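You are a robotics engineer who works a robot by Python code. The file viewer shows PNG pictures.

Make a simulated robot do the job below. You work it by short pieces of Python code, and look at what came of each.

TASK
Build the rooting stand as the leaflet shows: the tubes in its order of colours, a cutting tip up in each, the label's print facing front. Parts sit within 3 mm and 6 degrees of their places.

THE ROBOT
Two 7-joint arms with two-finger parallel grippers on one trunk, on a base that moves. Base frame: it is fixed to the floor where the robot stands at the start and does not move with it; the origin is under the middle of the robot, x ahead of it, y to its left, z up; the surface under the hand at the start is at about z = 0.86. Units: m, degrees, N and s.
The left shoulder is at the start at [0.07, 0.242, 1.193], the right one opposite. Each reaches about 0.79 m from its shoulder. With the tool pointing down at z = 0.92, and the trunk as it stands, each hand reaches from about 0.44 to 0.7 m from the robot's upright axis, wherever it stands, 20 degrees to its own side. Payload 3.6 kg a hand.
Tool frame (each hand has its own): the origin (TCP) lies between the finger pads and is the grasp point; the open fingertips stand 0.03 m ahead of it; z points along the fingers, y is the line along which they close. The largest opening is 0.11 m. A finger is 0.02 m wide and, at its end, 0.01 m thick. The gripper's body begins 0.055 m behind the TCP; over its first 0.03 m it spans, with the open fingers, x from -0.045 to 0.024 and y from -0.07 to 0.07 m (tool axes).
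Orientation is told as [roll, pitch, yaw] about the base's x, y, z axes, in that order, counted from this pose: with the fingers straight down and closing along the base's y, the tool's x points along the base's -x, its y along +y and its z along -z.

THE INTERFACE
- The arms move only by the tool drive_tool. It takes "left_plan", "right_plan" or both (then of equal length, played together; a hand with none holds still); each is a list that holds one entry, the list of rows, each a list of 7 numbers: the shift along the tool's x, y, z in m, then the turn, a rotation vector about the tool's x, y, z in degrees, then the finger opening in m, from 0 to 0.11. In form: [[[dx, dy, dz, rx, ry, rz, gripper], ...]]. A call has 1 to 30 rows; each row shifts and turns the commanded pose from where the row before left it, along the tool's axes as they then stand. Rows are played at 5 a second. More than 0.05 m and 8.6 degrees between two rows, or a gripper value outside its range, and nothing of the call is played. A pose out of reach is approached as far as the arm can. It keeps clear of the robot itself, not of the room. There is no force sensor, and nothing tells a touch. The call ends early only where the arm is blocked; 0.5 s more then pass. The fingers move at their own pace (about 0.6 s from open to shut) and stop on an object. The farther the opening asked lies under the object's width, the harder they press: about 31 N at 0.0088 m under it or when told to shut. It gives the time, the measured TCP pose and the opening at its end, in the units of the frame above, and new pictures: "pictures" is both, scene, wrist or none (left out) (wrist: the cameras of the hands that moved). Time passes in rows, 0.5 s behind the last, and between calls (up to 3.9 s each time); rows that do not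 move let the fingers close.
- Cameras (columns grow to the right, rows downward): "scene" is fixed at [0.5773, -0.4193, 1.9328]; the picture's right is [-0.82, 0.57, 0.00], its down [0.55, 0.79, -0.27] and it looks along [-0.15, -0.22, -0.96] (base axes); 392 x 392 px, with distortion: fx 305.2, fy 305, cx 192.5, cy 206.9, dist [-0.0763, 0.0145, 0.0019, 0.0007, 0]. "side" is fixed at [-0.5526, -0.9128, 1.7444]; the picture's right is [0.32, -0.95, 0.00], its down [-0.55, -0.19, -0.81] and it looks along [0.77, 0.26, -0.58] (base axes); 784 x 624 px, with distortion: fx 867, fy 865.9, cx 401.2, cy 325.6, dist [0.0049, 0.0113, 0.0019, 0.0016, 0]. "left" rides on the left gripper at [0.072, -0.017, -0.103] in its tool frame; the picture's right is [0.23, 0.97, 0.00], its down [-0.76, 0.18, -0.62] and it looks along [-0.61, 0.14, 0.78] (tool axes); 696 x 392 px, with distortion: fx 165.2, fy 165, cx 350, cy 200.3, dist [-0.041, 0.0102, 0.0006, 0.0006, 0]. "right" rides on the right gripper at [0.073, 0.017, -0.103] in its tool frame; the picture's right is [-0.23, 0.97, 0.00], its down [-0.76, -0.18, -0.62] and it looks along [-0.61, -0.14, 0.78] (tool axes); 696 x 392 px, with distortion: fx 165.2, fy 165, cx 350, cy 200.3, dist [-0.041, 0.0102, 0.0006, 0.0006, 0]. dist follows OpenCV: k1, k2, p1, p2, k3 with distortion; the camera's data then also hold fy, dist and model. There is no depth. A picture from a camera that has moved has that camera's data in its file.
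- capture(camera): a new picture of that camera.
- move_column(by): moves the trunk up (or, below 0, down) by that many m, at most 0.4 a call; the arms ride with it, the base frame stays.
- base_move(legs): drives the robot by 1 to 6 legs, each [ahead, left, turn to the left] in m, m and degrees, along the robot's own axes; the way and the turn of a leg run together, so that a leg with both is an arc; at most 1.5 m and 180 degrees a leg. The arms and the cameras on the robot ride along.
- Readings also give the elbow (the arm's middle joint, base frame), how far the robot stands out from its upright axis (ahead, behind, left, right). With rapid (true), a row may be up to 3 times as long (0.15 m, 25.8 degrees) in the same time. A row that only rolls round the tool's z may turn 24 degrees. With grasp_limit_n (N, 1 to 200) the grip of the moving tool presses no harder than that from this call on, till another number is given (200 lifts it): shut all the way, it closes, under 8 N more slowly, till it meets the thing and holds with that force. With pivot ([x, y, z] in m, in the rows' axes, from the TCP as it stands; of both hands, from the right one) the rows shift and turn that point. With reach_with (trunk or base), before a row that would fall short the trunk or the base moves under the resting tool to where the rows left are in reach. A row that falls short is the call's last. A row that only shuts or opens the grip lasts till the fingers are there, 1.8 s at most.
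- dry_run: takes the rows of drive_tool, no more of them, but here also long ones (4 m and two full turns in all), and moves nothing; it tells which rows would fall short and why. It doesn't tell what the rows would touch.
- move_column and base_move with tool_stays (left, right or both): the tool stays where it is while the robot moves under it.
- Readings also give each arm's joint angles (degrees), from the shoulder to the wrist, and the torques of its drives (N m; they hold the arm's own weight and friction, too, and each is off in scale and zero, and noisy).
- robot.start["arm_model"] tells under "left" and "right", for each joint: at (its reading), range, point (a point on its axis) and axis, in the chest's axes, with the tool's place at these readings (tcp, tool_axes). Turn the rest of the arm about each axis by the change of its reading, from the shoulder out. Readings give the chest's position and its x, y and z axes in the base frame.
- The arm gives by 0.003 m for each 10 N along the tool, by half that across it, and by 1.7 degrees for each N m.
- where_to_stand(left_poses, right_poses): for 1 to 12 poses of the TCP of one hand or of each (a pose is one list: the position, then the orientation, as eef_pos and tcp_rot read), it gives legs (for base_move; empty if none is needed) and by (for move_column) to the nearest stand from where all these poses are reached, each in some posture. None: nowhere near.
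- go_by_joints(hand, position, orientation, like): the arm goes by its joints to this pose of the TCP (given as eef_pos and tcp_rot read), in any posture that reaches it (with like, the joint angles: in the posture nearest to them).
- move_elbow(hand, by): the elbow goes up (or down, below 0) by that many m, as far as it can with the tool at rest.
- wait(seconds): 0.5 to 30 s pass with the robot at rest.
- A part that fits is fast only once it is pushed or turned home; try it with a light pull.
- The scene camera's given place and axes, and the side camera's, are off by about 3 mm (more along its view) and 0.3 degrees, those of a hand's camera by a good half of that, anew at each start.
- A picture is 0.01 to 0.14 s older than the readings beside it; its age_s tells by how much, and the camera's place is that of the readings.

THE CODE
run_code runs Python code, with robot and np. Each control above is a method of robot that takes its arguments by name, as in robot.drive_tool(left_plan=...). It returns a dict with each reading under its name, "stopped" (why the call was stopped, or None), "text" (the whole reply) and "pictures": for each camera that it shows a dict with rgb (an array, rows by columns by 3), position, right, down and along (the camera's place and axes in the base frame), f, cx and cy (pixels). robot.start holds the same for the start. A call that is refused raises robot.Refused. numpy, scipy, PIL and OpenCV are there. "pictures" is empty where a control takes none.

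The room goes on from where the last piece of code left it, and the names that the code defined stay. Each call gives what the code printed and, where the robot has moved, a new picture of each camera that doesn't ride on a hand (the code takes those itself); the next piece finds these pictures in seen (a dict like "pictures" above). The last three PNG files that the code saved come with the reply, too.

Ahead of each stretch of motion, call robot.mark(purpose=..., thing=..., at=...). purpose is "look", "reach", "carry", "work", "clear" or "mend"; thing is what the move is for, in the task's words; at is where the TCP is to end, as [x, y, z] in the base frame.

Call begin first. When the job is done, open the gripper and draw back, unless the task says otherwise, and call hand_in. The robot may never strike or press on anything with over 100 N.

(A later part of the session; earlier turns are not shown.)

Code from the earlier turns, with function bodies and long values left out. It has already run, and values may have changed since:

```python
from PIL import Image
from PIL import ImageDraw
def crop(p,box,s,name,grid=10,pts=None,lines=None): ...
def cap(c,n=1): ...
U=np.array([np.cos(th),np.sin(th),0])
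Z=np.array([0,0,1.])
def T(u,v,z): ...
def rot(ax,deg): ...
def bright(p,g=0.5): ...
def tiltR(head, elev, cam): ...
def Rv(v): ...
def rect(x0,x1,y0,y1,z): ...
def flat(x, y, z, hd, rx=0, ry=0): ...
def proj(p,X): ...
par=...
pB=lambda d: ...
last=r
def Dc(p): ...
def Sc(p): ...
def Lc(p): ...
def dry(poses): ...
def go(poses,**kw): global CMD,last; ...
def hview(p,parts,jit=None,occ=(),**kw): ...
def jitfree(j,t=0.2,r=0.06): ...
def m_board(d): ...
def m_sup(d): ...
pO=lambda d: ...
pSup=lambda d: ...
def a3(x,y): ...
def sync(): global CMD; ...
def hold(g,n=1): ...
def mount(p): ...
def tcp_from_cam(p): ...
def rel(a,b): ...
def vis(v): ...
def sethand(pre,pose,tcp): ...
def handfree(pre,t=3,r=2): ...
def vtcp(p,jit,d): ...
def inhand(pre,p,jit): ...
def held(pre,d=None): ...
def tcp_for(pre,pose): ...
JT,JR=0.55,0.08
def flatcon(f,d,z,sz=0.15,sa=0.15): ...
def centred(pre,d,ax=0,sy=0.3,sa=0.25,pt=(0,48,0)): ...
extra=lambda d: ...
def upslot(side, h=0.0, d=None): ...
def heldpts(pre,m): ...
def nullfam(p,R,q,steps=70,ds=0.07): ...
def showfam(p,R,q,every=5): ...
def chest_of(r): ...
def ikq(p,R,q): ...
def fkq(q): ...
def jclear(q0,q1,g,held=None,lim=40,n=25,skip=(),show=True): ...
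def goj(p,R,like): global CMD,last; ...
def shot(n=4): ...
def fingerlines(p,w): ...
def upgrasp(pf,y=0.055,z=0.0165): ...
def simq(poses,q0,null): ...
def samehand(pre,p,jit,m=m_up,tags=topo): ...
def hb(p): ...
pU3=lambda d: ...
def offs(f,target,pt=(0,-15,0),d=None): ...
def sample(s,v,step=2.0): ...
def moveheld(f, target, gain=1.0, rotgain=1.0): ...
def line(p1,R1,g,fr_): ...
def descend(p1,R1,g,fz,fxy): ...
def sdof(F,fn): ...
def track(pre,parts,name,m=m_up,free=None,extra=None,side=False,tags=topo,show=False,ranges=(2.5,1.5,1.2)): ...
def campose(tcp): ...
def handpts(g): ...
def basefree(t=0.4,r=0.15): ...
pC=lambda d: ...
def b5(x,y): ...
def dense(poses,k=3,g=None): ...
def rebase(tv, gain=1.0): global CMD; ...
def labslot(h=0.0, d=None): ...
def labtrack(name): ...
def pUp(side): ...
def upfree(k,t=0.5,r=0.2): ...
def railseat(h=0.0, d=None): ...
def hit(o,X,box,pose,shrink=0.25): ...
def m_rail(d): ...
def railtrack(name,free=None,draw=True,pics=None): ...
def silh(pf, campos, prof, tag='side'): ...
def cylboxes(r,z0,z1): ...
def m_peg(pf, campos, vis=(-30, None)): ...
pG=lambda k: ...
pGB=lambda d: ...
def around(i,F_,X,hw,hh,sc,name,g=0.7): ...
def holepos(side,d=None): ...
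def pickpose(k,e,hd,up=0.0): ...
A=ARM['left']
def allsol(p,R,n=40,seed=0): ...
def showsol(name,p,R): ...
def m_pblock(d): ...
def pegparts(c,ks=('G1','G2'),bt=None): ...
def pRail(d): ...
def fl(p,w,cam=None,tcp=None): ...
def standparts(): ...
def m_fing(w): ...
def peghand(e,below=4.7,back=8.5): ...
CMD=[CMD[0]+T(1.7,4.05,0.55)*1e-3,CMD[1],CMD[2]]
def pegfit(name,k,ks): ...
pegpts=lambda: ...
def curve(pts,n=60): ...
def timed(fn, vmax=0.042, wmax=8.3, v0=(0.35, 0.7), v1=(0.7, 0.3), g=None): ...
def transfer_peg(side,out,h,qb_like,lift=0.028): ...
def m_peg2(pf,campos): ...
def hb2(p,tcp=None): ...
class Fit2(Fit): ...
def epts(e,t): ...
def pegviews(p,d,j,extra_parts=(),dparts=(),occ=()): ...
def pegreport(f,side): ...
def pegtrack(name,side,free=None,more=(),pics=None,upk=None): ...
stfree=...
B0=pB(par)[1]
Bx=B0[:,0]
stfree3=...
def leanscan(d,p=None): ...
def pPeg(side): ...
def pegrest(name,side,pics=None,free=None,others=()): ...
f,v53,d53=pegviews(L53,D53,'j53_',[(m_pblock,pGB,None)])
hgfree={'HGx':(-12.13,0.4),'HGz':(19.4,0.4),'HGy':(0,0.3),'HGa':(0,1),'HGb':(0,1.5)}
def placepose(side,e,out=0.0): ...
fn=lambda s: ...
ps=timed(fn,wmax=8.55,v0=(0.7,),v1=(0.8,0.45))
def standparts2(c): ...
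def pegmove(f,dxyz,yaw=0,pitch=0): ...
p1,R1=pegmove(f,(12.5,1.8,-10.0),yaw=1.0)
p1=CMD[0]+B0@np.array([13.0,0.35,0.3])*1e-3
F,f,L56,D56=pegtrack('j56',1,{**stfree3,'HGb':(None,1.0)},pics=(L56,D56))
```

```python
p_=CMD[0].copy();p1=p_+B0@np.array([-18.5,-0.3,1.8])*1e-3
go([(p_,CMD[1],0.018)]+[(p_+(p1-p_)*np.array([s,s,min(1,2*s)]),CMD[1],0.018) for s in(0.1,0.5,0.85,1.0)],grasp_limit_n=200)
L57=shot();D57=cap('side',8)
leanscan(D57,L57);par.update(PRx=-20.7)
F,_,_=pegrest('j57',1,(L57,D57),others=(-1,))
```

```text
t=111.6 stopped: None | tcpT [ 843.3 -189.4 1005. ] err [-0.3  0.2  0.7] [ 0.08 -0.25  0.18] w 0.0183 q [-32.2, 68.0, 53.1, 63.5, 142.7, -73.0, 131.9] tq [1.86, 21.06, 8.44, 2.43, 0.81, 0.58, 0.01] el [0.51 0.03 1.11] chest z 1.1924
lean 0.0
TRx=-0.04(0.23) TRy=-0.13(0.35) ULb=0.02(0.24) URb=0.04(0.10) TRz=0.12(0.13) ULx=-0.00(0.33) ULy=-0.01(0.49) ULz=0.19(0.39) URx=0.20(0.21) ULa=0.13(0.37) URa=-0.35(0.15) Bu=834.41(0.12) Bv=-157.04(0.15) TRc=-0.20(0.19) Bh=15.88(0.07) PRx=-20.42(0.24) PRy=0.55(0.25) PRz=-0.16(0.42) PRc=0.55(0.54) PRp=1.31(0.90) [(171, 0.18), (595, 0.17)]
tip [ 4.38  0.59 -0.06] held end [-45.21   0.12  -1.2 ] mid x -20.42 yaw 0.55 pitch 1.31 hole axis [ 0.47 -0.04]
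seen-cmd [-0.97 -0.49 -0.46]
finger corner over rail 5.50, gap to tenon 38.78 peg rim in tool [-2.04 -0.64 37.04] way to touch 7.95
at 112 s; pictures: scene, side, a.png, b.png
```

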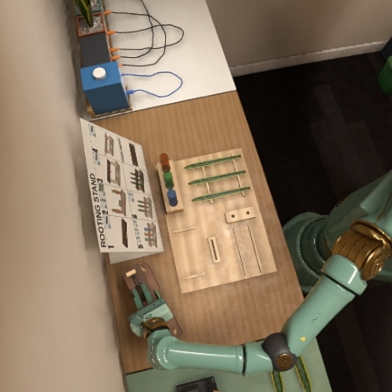

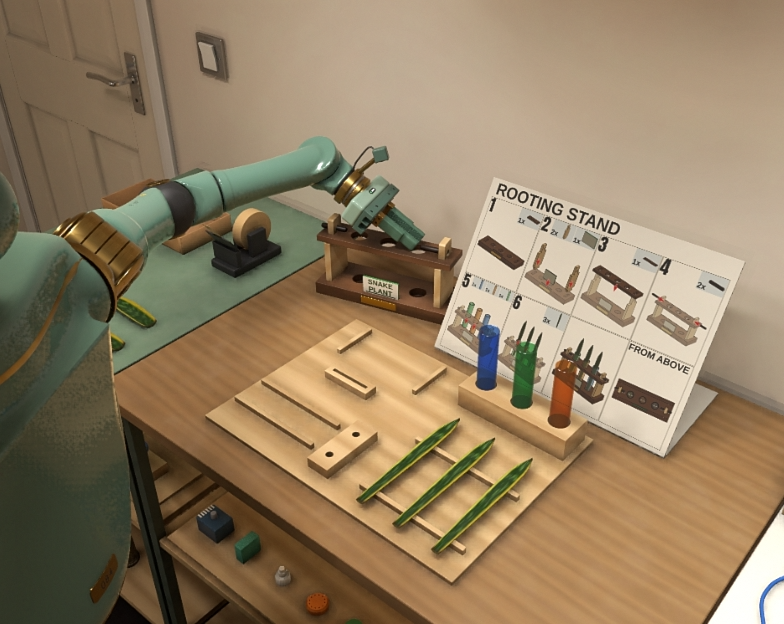

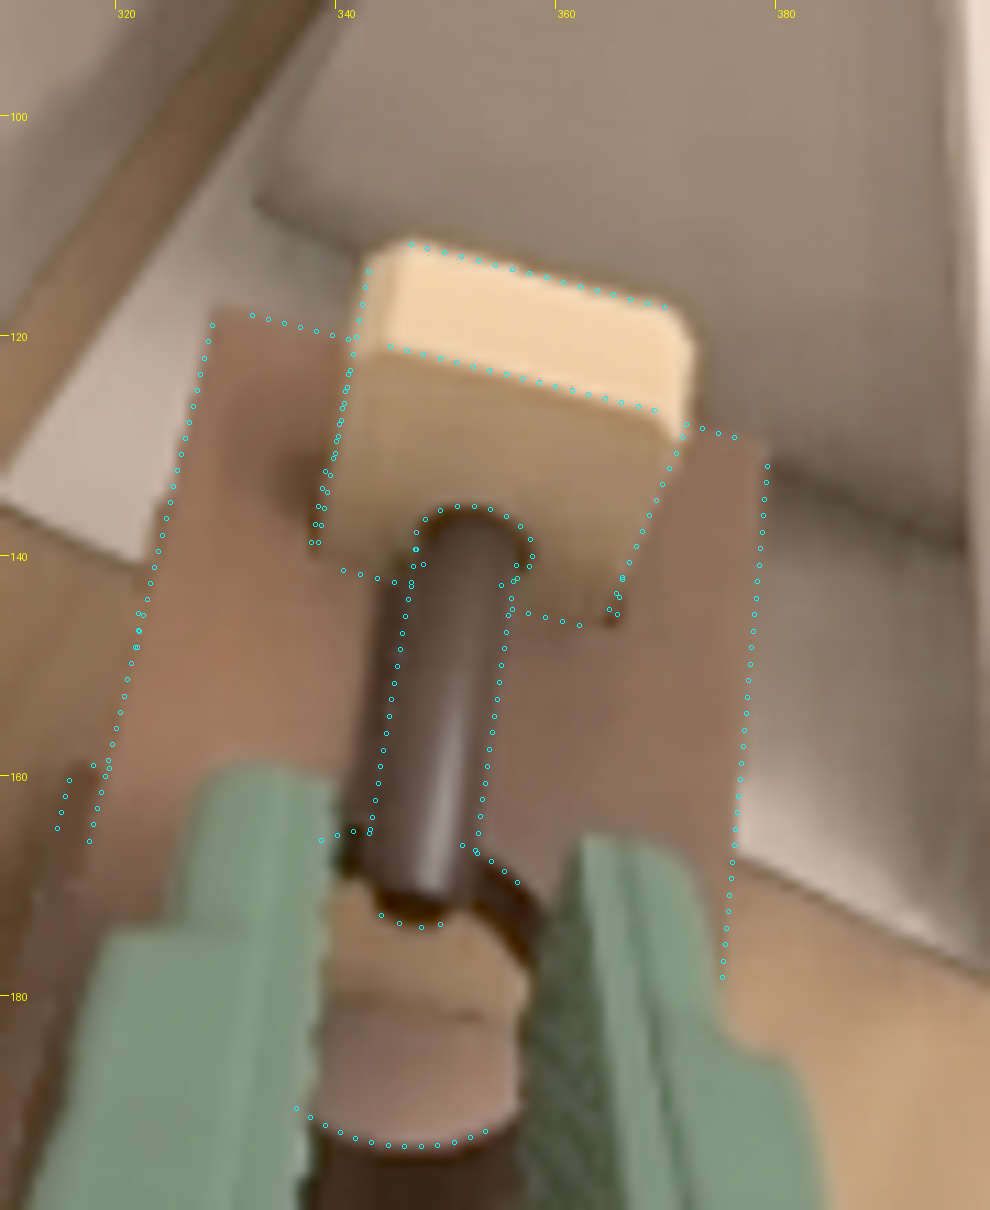

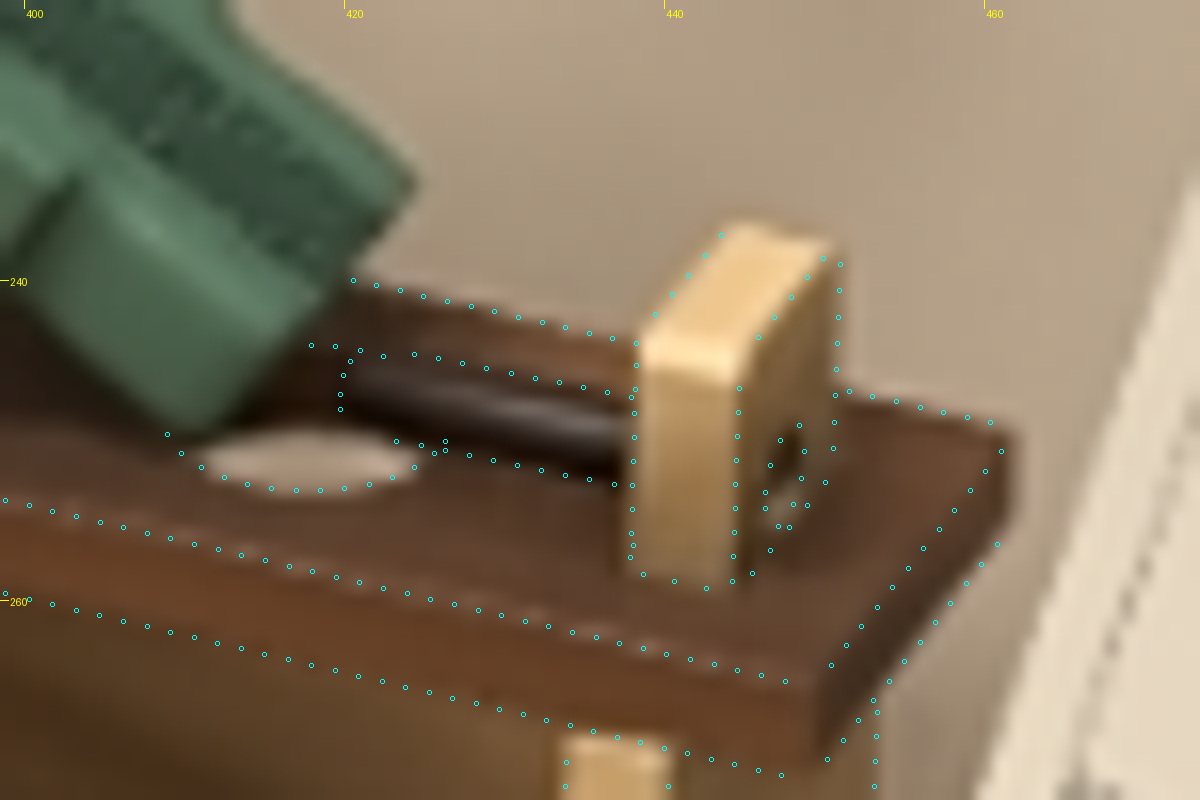

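```python
p_=CMD[0].copy();d_=B0@np.array([25.9,0.2,1.2])*1e-3
robot.mark(purpose='work',thing='peg',at=[float(x) for x in p_+d_])
go([(p_+d_*s,CMD[1],0.0) for s in(0.04,0.15,0.29,0.45,0.62,0.78,0.92,1.0)])
L58=shot();D58=cap('side',8)
leanscan(D58,L58);par['PRx']=-0.3-1.7*par['ULb'];par['PRp']=0;par['PRz']=0
F,_,_=pegrest('j58',1,(L58,D58),others=(-1,))
crop(D58,(410,225,470,275),18,'c.png')
```

```text
t=113.6 stopped: None | tcpT [ 849.6 -215.1 1007.5] err [-1.2 -0.6  2. ] [ 0.06 -0.2   0.09] w 0.0 q [-29.4, 71.0, 47.4, 63.2, 143.1, -69.1, 131.8] tq [2.63, 21.49, 8.58, 2.16, 0.78, 0.69, -0.01] el [0.52 0.02 1.11] chest z 1.1924
lean 0.0
TRx=-0.08(0.21) TRy=-0.08(0.35) ULb=0.20(0.21) URb=0.25(0.10) TRz=0.26(0.14) ULx=-0.01(0.32) ULy=0.05(0.49) ULz=0.22(0.38) URx=0.17(0.20) ULa=0.34(0.35) URa=-0.15(0.13) Bu=834.45(0.11) Bv=-157.06(0.14) TRc=-0.19(0.18) Bh=15.88(0.07) PRx=-2.41(0.19) PRy=0.10(0.39) PRz=-0.21(0.26) PRc=0.29(1.22) PRp=0.41(0.84) [(127, 0.17), (599, 0.17)]
tip [22.39  0.22 -0.05] held end [-27.21  -0.04  -0.41] mid x -2.41 yaw 0.29 pitch 0.41 hole axis [ 0.47 -0.25]
seen-cmd [-0.12 -2.03  0.12]
finger corner over rail 7.11, gap to tenon 12.39 peg rim in tool [-7.3  -1.67 30.47] way to touch 0.20
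at 114 s; pictures: scene, side, a.png, b.png, c.png
```

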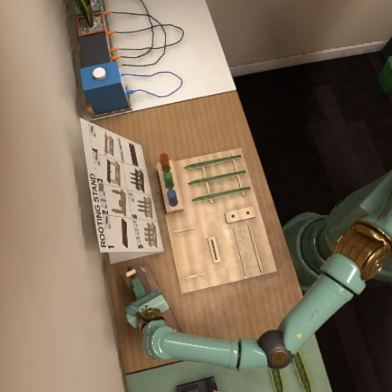

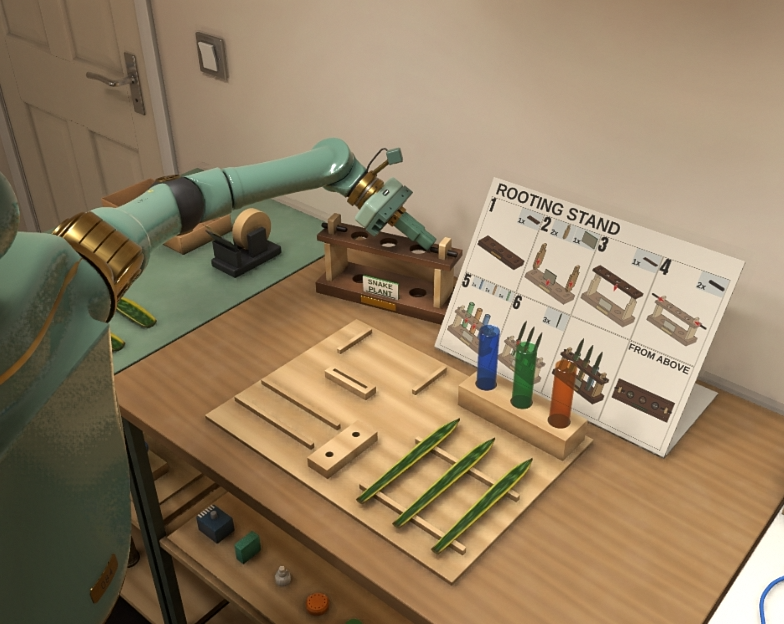

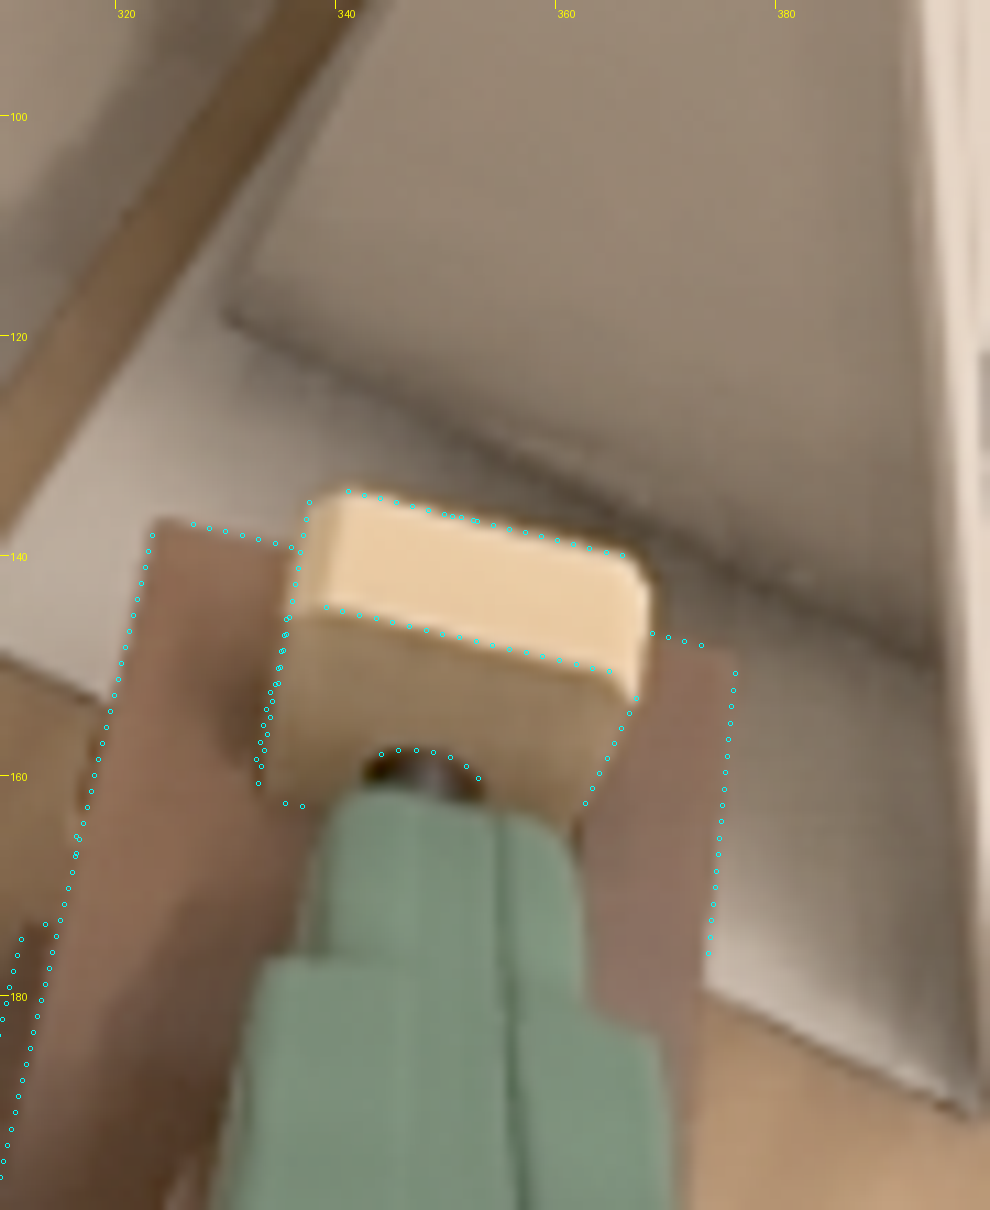

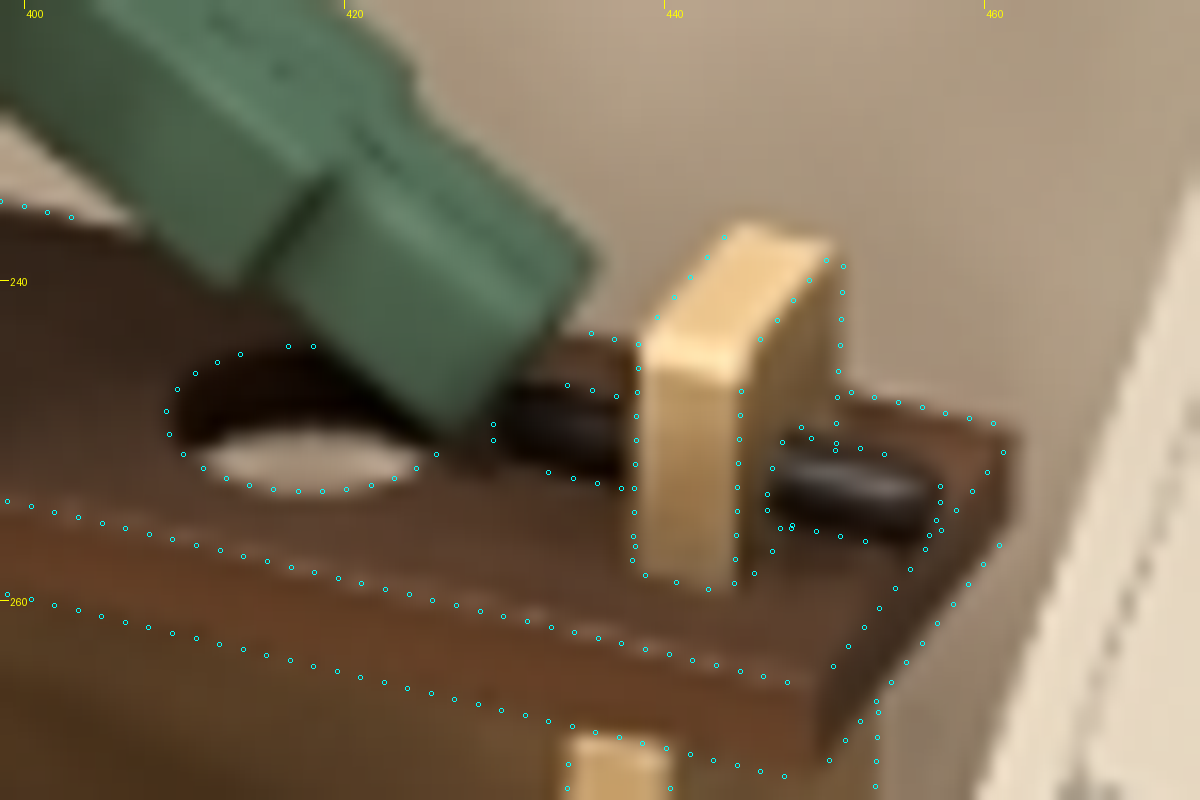

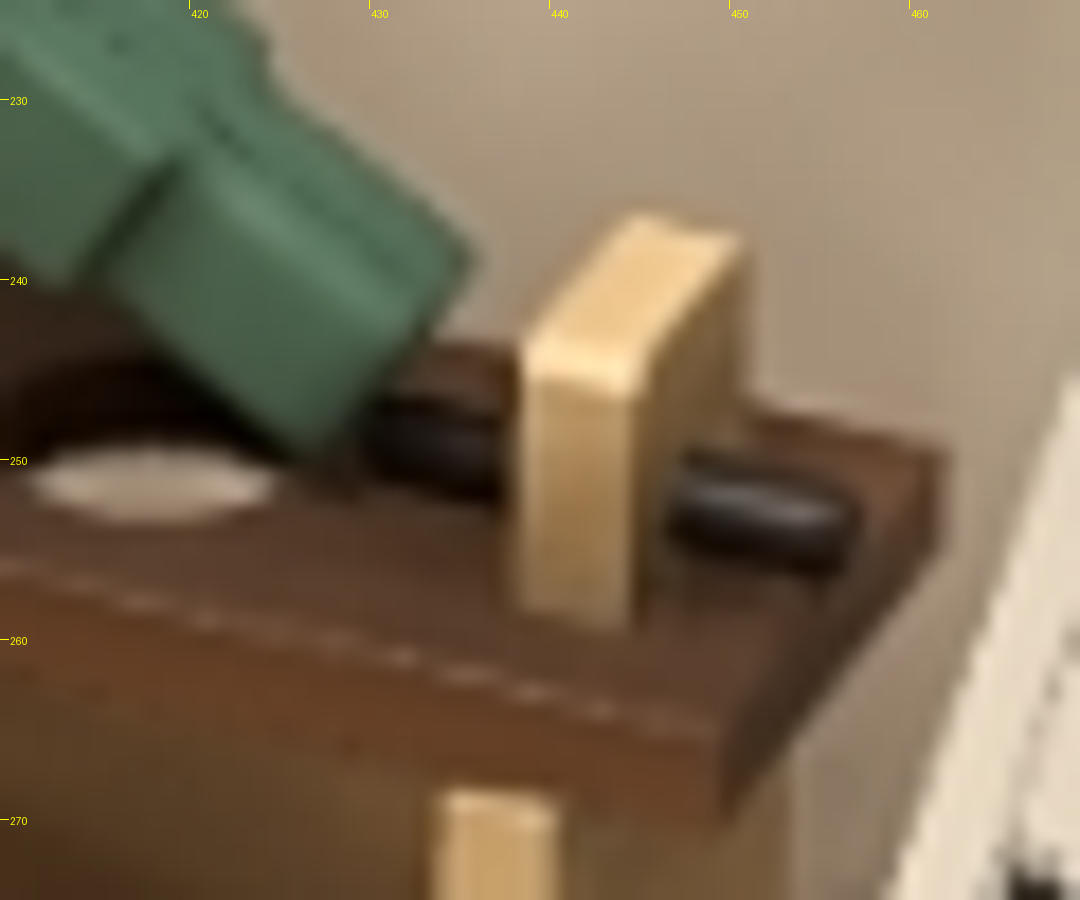

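```python
p_=CMD[0].copy();d_=B0@np.array([2.4,0.2,-0.2])*1e-3
go([(p_+d_*s,CMD[1],0.0) for s in(0.6,1.0)])
L59=shot();D59=cap('side',12)
par['PRx']=-0.3
F,_,_=pegrest('j59',1,(L59,D59),others=(-1,),free={'PLx':(None,2)})
crop(D59,(310,205,360,245),20,'c.png')
```

```text
t=114.4 stopped: None | tcpT [ 851.4 -215.9 1006.6] err [-0.3  0.8  1.3] [ 0.08 -0.25  0.08] w 0.0 q [-28.8, 71.3, 46.5, 62.8, 143.4, -68.8, 131.4] tq [2.47, 21.64, 8.63, 2.14, 0.8, 0.69, -0.02] el [0.52 0.01 1.11] chest z 1.1924
TRx=0.04(0.21) TRy=-0.04(0.35) ULb=0.26(0.21) URb=0.20(0.10) TRz=0.21(0.14) ULx=-0.03(0.32) ULy=0.12(0.49) ULz=0.17(0.39) URx=0.21(0.20) ULa=0.38(0.35) URa=-0.21(0.14) Bu=834.46(0.11) Bv=-157.03(0.14) TRc=-0.21(0.18) Bh=15.88(0.07) PRx=-0.94(0.21) PRy=0.47(0.41) PRz=-0.61(0.30) PRc=1.79(1.17) PRp=-0.83(0.86) PLx=-0.81(0.21) [(134, 0.17), (596, 0.16)]
tip [23.85  1.22 -0.96] held end [-25.72  -0.33  -0.24] mid x -0.93 yaw 1.79 pitch -0.82 hole axis [ 0.47 -0.2 ]
seen-cmd [-0.73 -1.48  0.08]
finger corner over rail 6.96, gap to tenon 10.53 peg rim in tool [-7.22 -0.73 29.92] way to touch -0.45
at 114 s; pictures: scene, side, a.png, b.png, c.png
```

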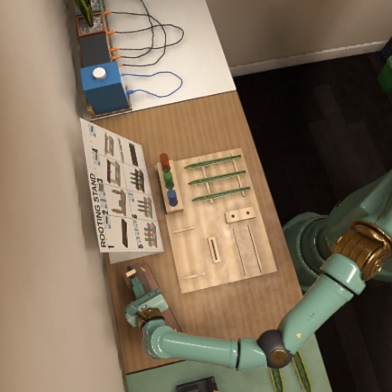

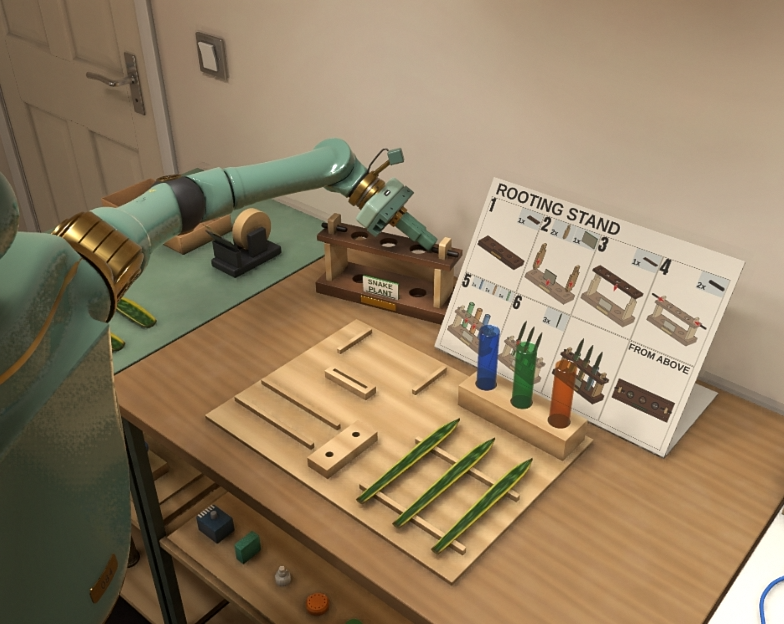

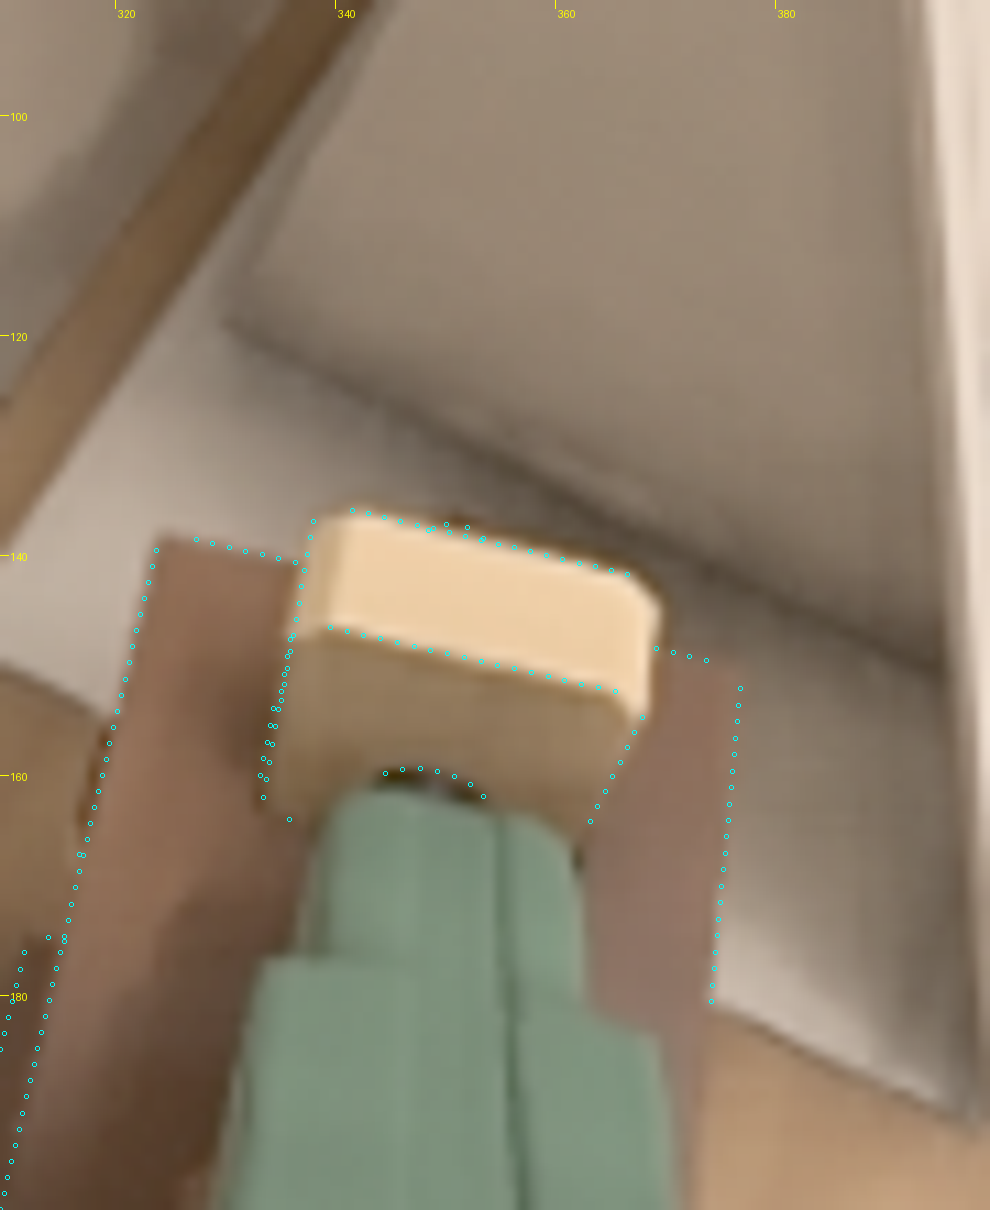

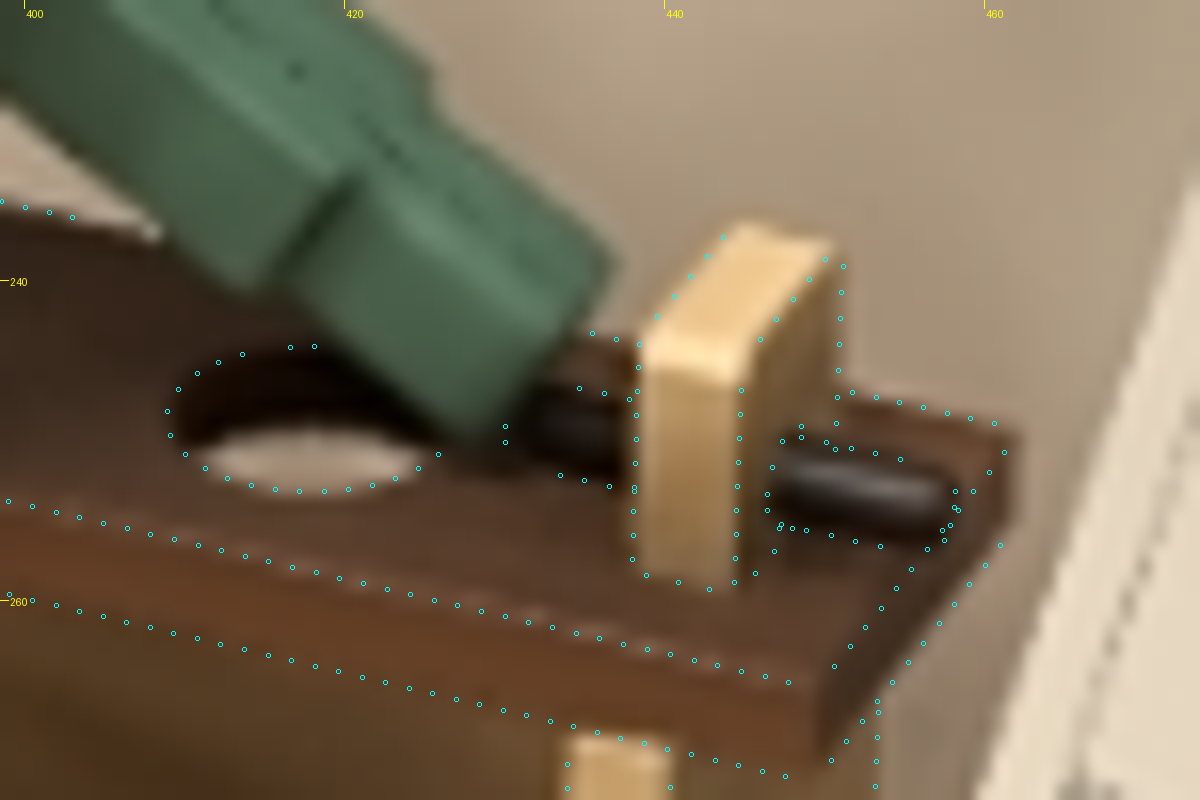

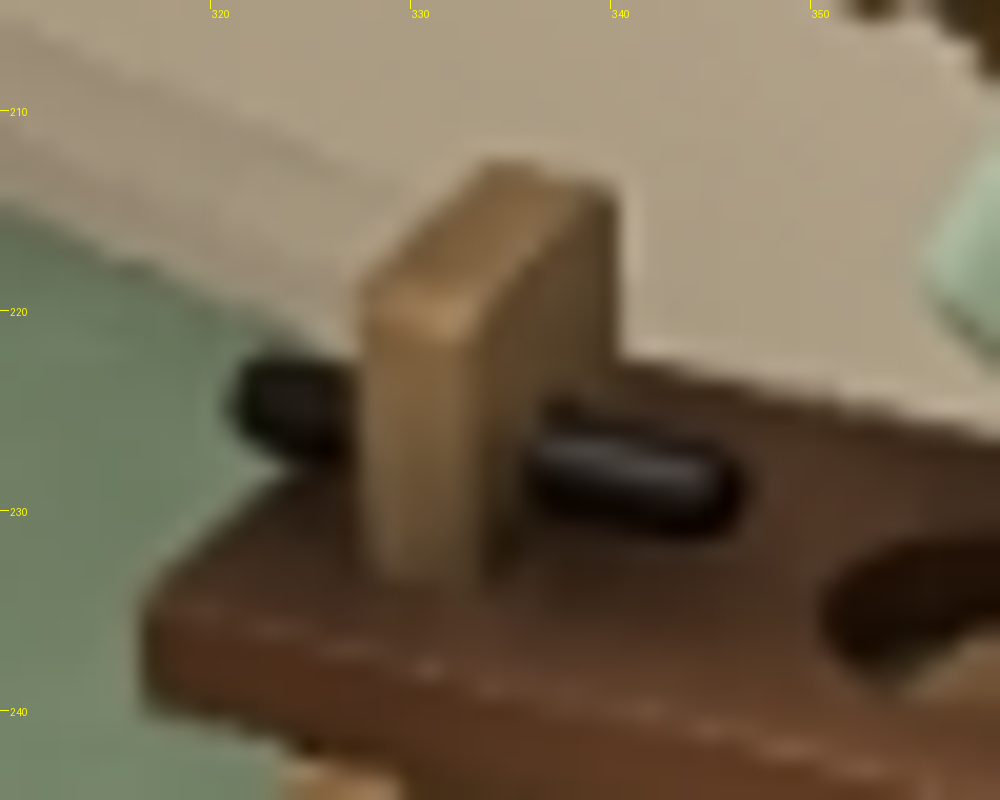

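```python
S59=cap('scene',10)
ims=[]
for nm in ['L9','L5','L21','L22','L29','L30','L42','L50','L54','L36','L17']:
    p=globals()[nm];c=Lc(p);X=np.array([T(0.694,v,z) for v in(-0.475,-0.605) for z in(0.9,1.01)]);cc=(X-c['position'])@c['_R'].T
    if cc[:,2].min()<0.02:continue
    uv=proj(c,X)
    if uv[:,0].min()>0 and uv[:,0].max()<696 and uv[:,1].min()>-20 and uv[:,1].max()<392:
        m=uv.mean(0).astype(int);h=int(np.abs(uv-m).max()+20)
        I=Image.fromarray(bright(p,0.7)['rgb'] if isinstance(bright(p,0.7),dict) else bright(p,0.7)).crop((m[0]-h,m[1]-h,m[0]+h,m[1]+h)).resize((450,450),Image.BICUBIC);ImageDraw.Draw(I).text((3,3),nm+' %d'%h,fill=(255,255,0));ims.append(I)
W=Image.new('RGB',(1350,450*((len(ims)+2)//3)))
for i,I in enumerate(ims):W.paste(I,(450*(i%3),450*(i//3)))
W.save('a.png');crop(D59,(450,310,600,465),8,'b.png');crop(S59,(145,140,200,220),14,'c.png')
```

```text
at 114 s; pictures: a.png, b.png, c.png
```

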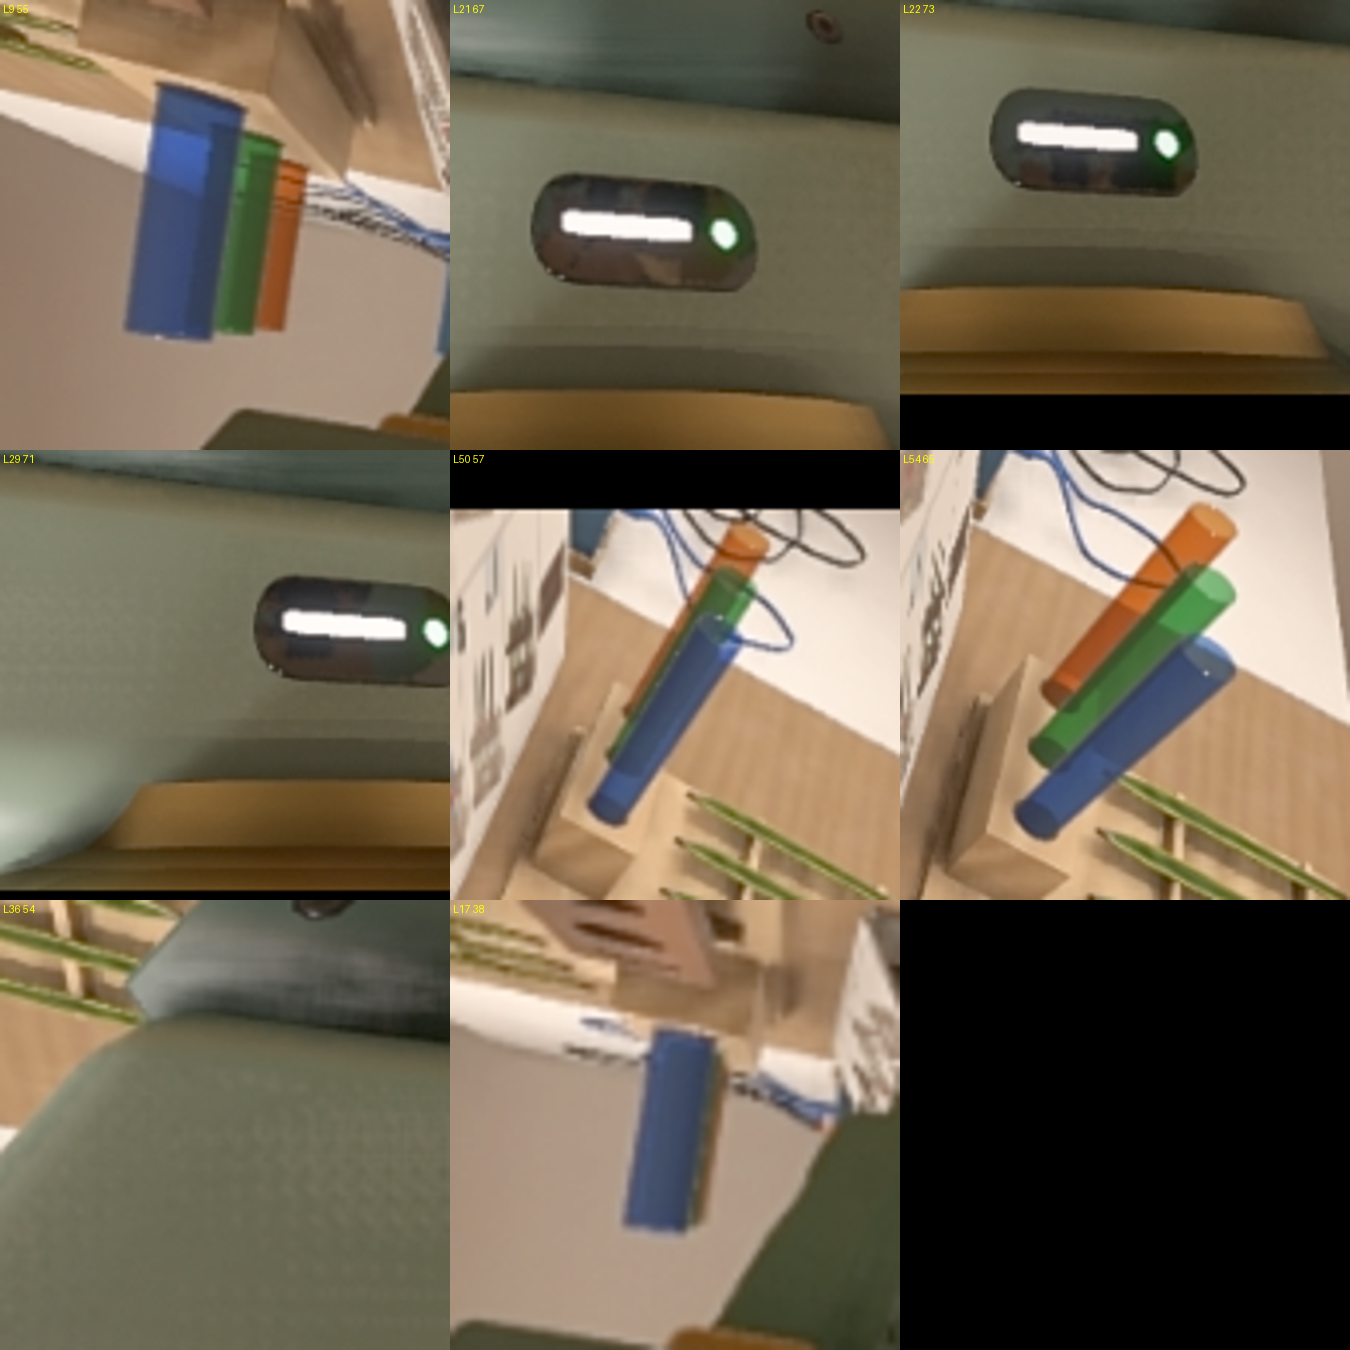

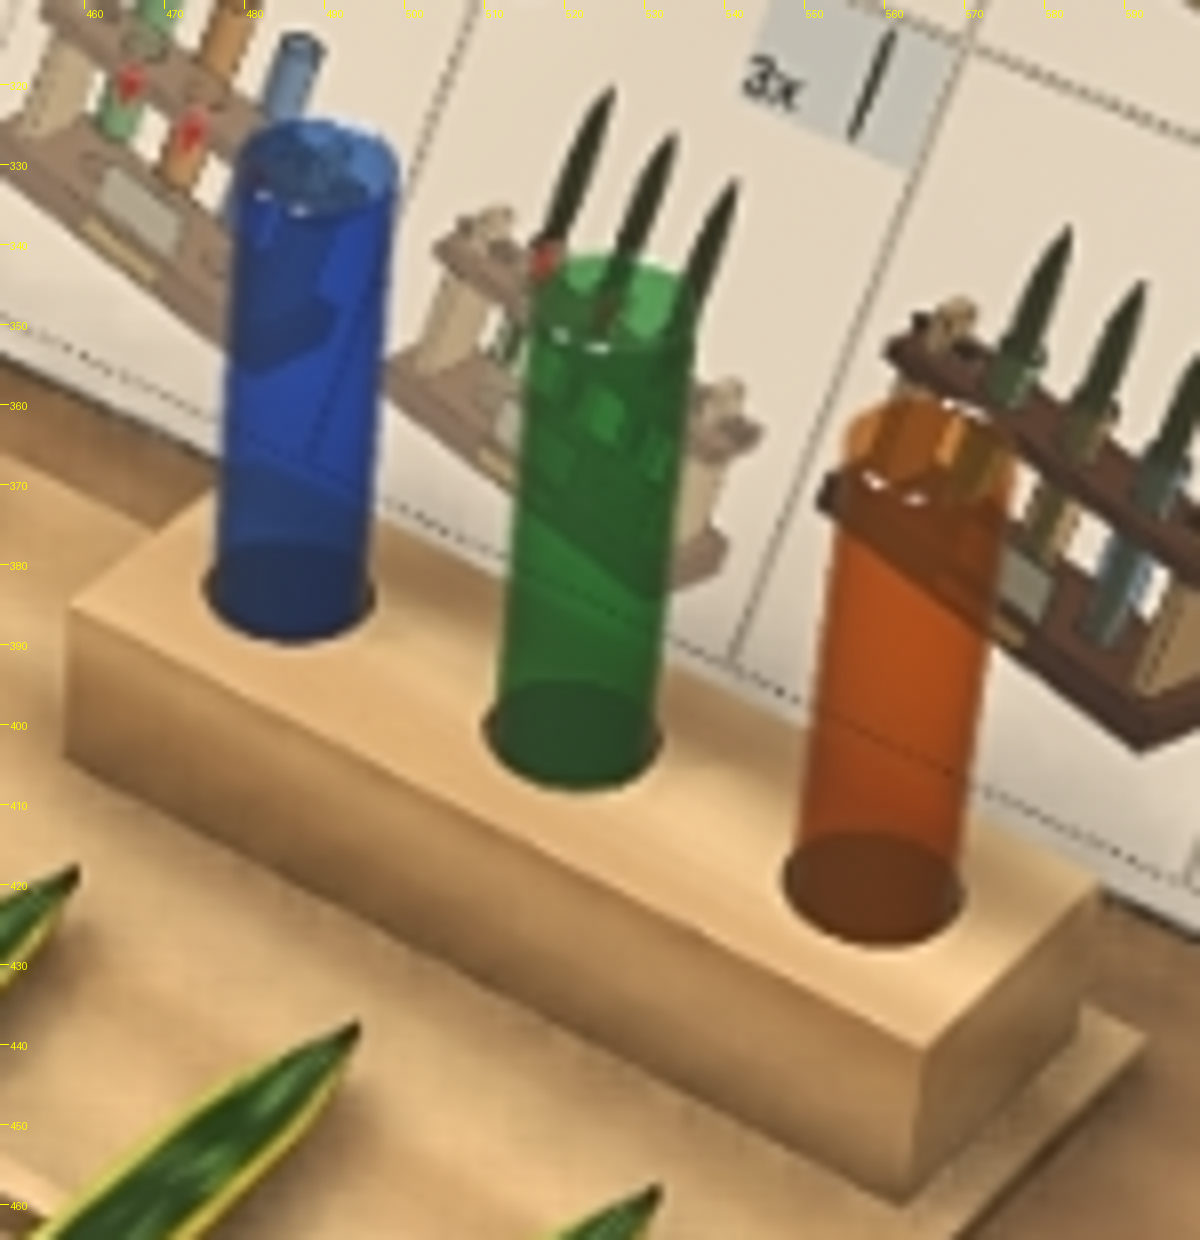

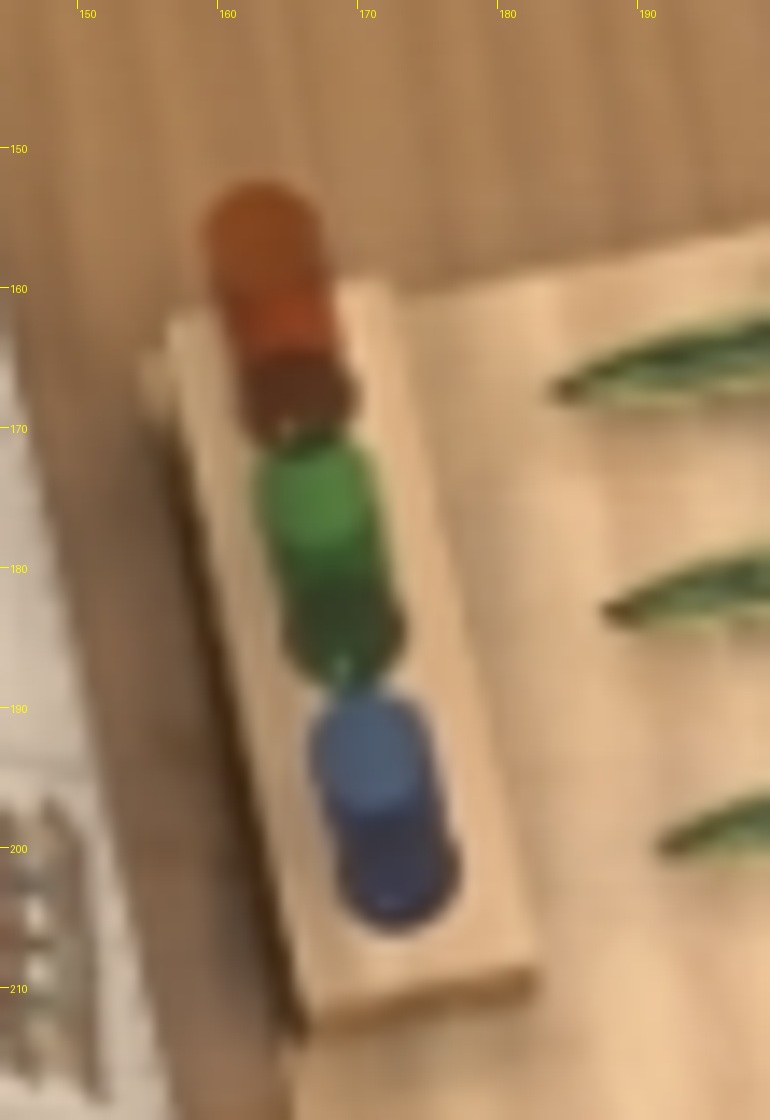

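```python
def m_tube(pf,campos,zvis=None,ends=('top',)):
    # origin: middle of the rim, z up
    def m(d):
        z1=-d['tL']+4 if zvis is None else zvis
        E=silh(pf,campos,lambda d:[(0,d['tr'],z1,d['tr'])])(d);tags=['side']*2
        p,R=pf(d);c=R.T@(campos-p)*1e3;a0=np.arctan2(c[1],c[0])
        if 'top' in ends:a=a0+(np.pi if c[2]>0 else 0);E.append(('a',(0,0,0),d['tr'],a-1.3,a+1.3));tags.append('top')
        if 'bot' in ends:a=a0+(np.pi if c[2]<-d['tL'] else 0);E.append(('a',(0,0,-d['tL']),d['tb'],a-0.9,a+0.9));tags.append('bot')
        return E,tags,cylboxes(d['tr']*0.93,-d['tL']+5,-1)
    return m
def m_tblock(d):
    w,l=d['tbw']/2,d['tbl']/2
    E=[('c',(s*65,0,0),d['thr']) for s in(-1,0,1)]+rect(-l,l,-w,w,0)+rect(-l,l,-w,w,-d['tbh'])
    return E,['hole']*3+['out']*4+['bot']*4,[((-l,-w,-d['tbh']),(l,w,-0.05))]
pTu=lambda k:(lambda d:flat(d[k+'u'],d[k+'v'],d['Tz'],0,d[k+'a'],d[k+'b']))
pTB=lambda d:flat(d['TBu'],d['TBv'],d['TBz'],0)
par.update(tr=15.,tb=15.,tL=140.,thr=16.5,tbw=56,tbl=190,tbh=40,Tz=1008,TBu=694.5,TBv=-540.5,TBz=908)
for k,v in(('Tb',-475.5),('Tg',-540.5),('To',-605.5)):par.update({k+'u':694.5,k+'v':v,k+'a':0.,k+'b':0.})
def tubeparts(c,ks=('Tb','Tg','To')):return [(m_tube(pTu(k),c['position'],-98),pTu(k),None) for k in ks]+[(m_tblock,pTB,None)]
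vsT=[];fr={}
for nm,j in(('L9','jt9_'),('L54','j54_'),('L59','j59_'),('L50','jt50_')):
    p=globals()[nm];vsT.append(hview(p,tubeparts(Lc(p)),j,minc=0.04))
    if j.startswith('jt'):fr.update(jitfree(j,JT,JR))
vsT+=[dict(p=D59,cam='D',parts=tubeparts(Dc(D59)),w=1.3),dict(p=S59,cam='S',parts=tubeparts(Sc(S59)),w=0.6)]
FT=Fit2(par,vsT);fr.update({k:(None,3) for k in['tr','thr','tbw','tbl','tbh','Tz','TBu','TBv','TBz']+[k+s for k in('Tb','Tg','To') for s in'uv']});fr.update({k+s:(0,1) for k in('Tb','Tg','To') for s in'ab'})
FT.run(fr,ranges=(3,2.5,2,1.5,1.2),show=False)
print(' '.join('%s=%.2f(%.2f)'%(k,par[k],FT.sd[k]) for k in FT.names if not k.startswith('j')));print([(len(r),round(float(np.median(np.abs(r))),2)) for r in FT.res(par,True) if len(r)])
FT.draw(4,(450,310,600,465),8,'b.png');around(1,FT,T(0.694,-0.54,0.955),70,60,8,'a.png')
q0=np.array(last['left_joint angles'])
def gripat(P,R,ahead=0.012): return P-R[:,2]*ahead
for e in(45,50,55,60):
    out=[]
    for nm,P,hd in(('blue',T(0.6945,-0.4755,0.998),-90),('or',T(0.6945,-0.6055,0.998),-90),('or+',T(0.6945,-0.6055,1.13),-90),('R+',pB(par)[0]+Bx*0.058+Z*0.245,-74),('L+',pB(par)[0]-Bx*0.058+Z*0.245,-74),('L',pB(par)[0]-Bx*0.058+Z*0.115,-74)):
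        R=tiltR(rot(Z,hd)@U,e,'up');q,er=ikq(gripat(P,R),R,q0);out.append('%s %s m%.0f e%.3f'%(nm,q.round().astype(int),A.margin(np.radians(q)).min(),er))
    print(e,*out,sep='\n   ')
```

```text
tr=14.45(0.03) thr=16.08(0.07) tbw=60.03(0.14) tbl=190.08(0.16) tbh=39.32(0.11) Tz=1006.88(0.05) TBu=693.43(0.06) TBv=-543.56(0.06) TBz=906.47(0.06) Tbu=693.37(0.14) Tbv=-478.73(0.18) Tgu=693.33(0.14) Tgv=-543.85(0.17) Tou=693.56(0.14) Tov=-608.42(0.16) Tba=0.16(0.17) Tbb=-0.01(0.22) Tga=-0.06(0.20) Tgb=0.09(0.21) Toa=0.06(0.19) Tob=-0.04(0.19)
[(231, 0.12), (284, 0.11), (312, 0.1), (214, 0.12), (448, 0.1), (144, 0.18)]
45
   blue [-44 102  36  93 131 -37 154] m18 e0.000
   or [-58 129  38  73 159 -30 140] m5 e0.000
   or+ [-49 126  51  71 144 -52 165] m7 e0.000
   R+ [-45  82  79  61 136 -97 161] m11 e0.000
   L+ [ -53   72   97   62  141 -113  161] m11 e0.000
   L [-46  64  72  63 138 -92 140] m20 e0.000
50
   blue [-47 103  40  92 128 -44 162] m10 e0.000
   or [-58 131  39  70 154 -36 149] m8 e0.000
   or+ [-50 129  52  67 145 -59 169] m3 e0.000
   R+ [ -46   85   80   59  135 -102  164] m8 e0.000
   L+ [ -54   74   99   61  139 -117  165] m7 e0.000
   L [-49  66  73  64 136 -93 144] m17 e0.000
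55
   blue [-49 106  44  91 126 -50 168] m4 e0.000
   or [-59 133  40  67 151 -43 156] m7 e0.000
   or+ [-51 132  53  63 146 -66 172] m0 e0.000
   R+ [ -46   88   80   57  134 -106  167] m5 e0.000
   L+ [ -55   76  100   61  138 -122  168] m4 e0.000
   L [-51  68  74  65 133 -95 147] m15 e0.000
60
   blue [-49 108  45  89 127 -56 172] m0 e0.000
   or [-60 136  41  63 150 -50 161] m6 e0.000
   or+ [-50 137  48  58 152 -71 172] m0 e0.000
   R+ [ -46   91   80   55  133 -111  170] m2 e0.000
   L+ [ -56   78  101   60  137 -127  172] m0 e0.000
   L [-54  70  75  65 131 -97 151] m12 e0.000
at 114 s; pictures: b.png, a.png
```

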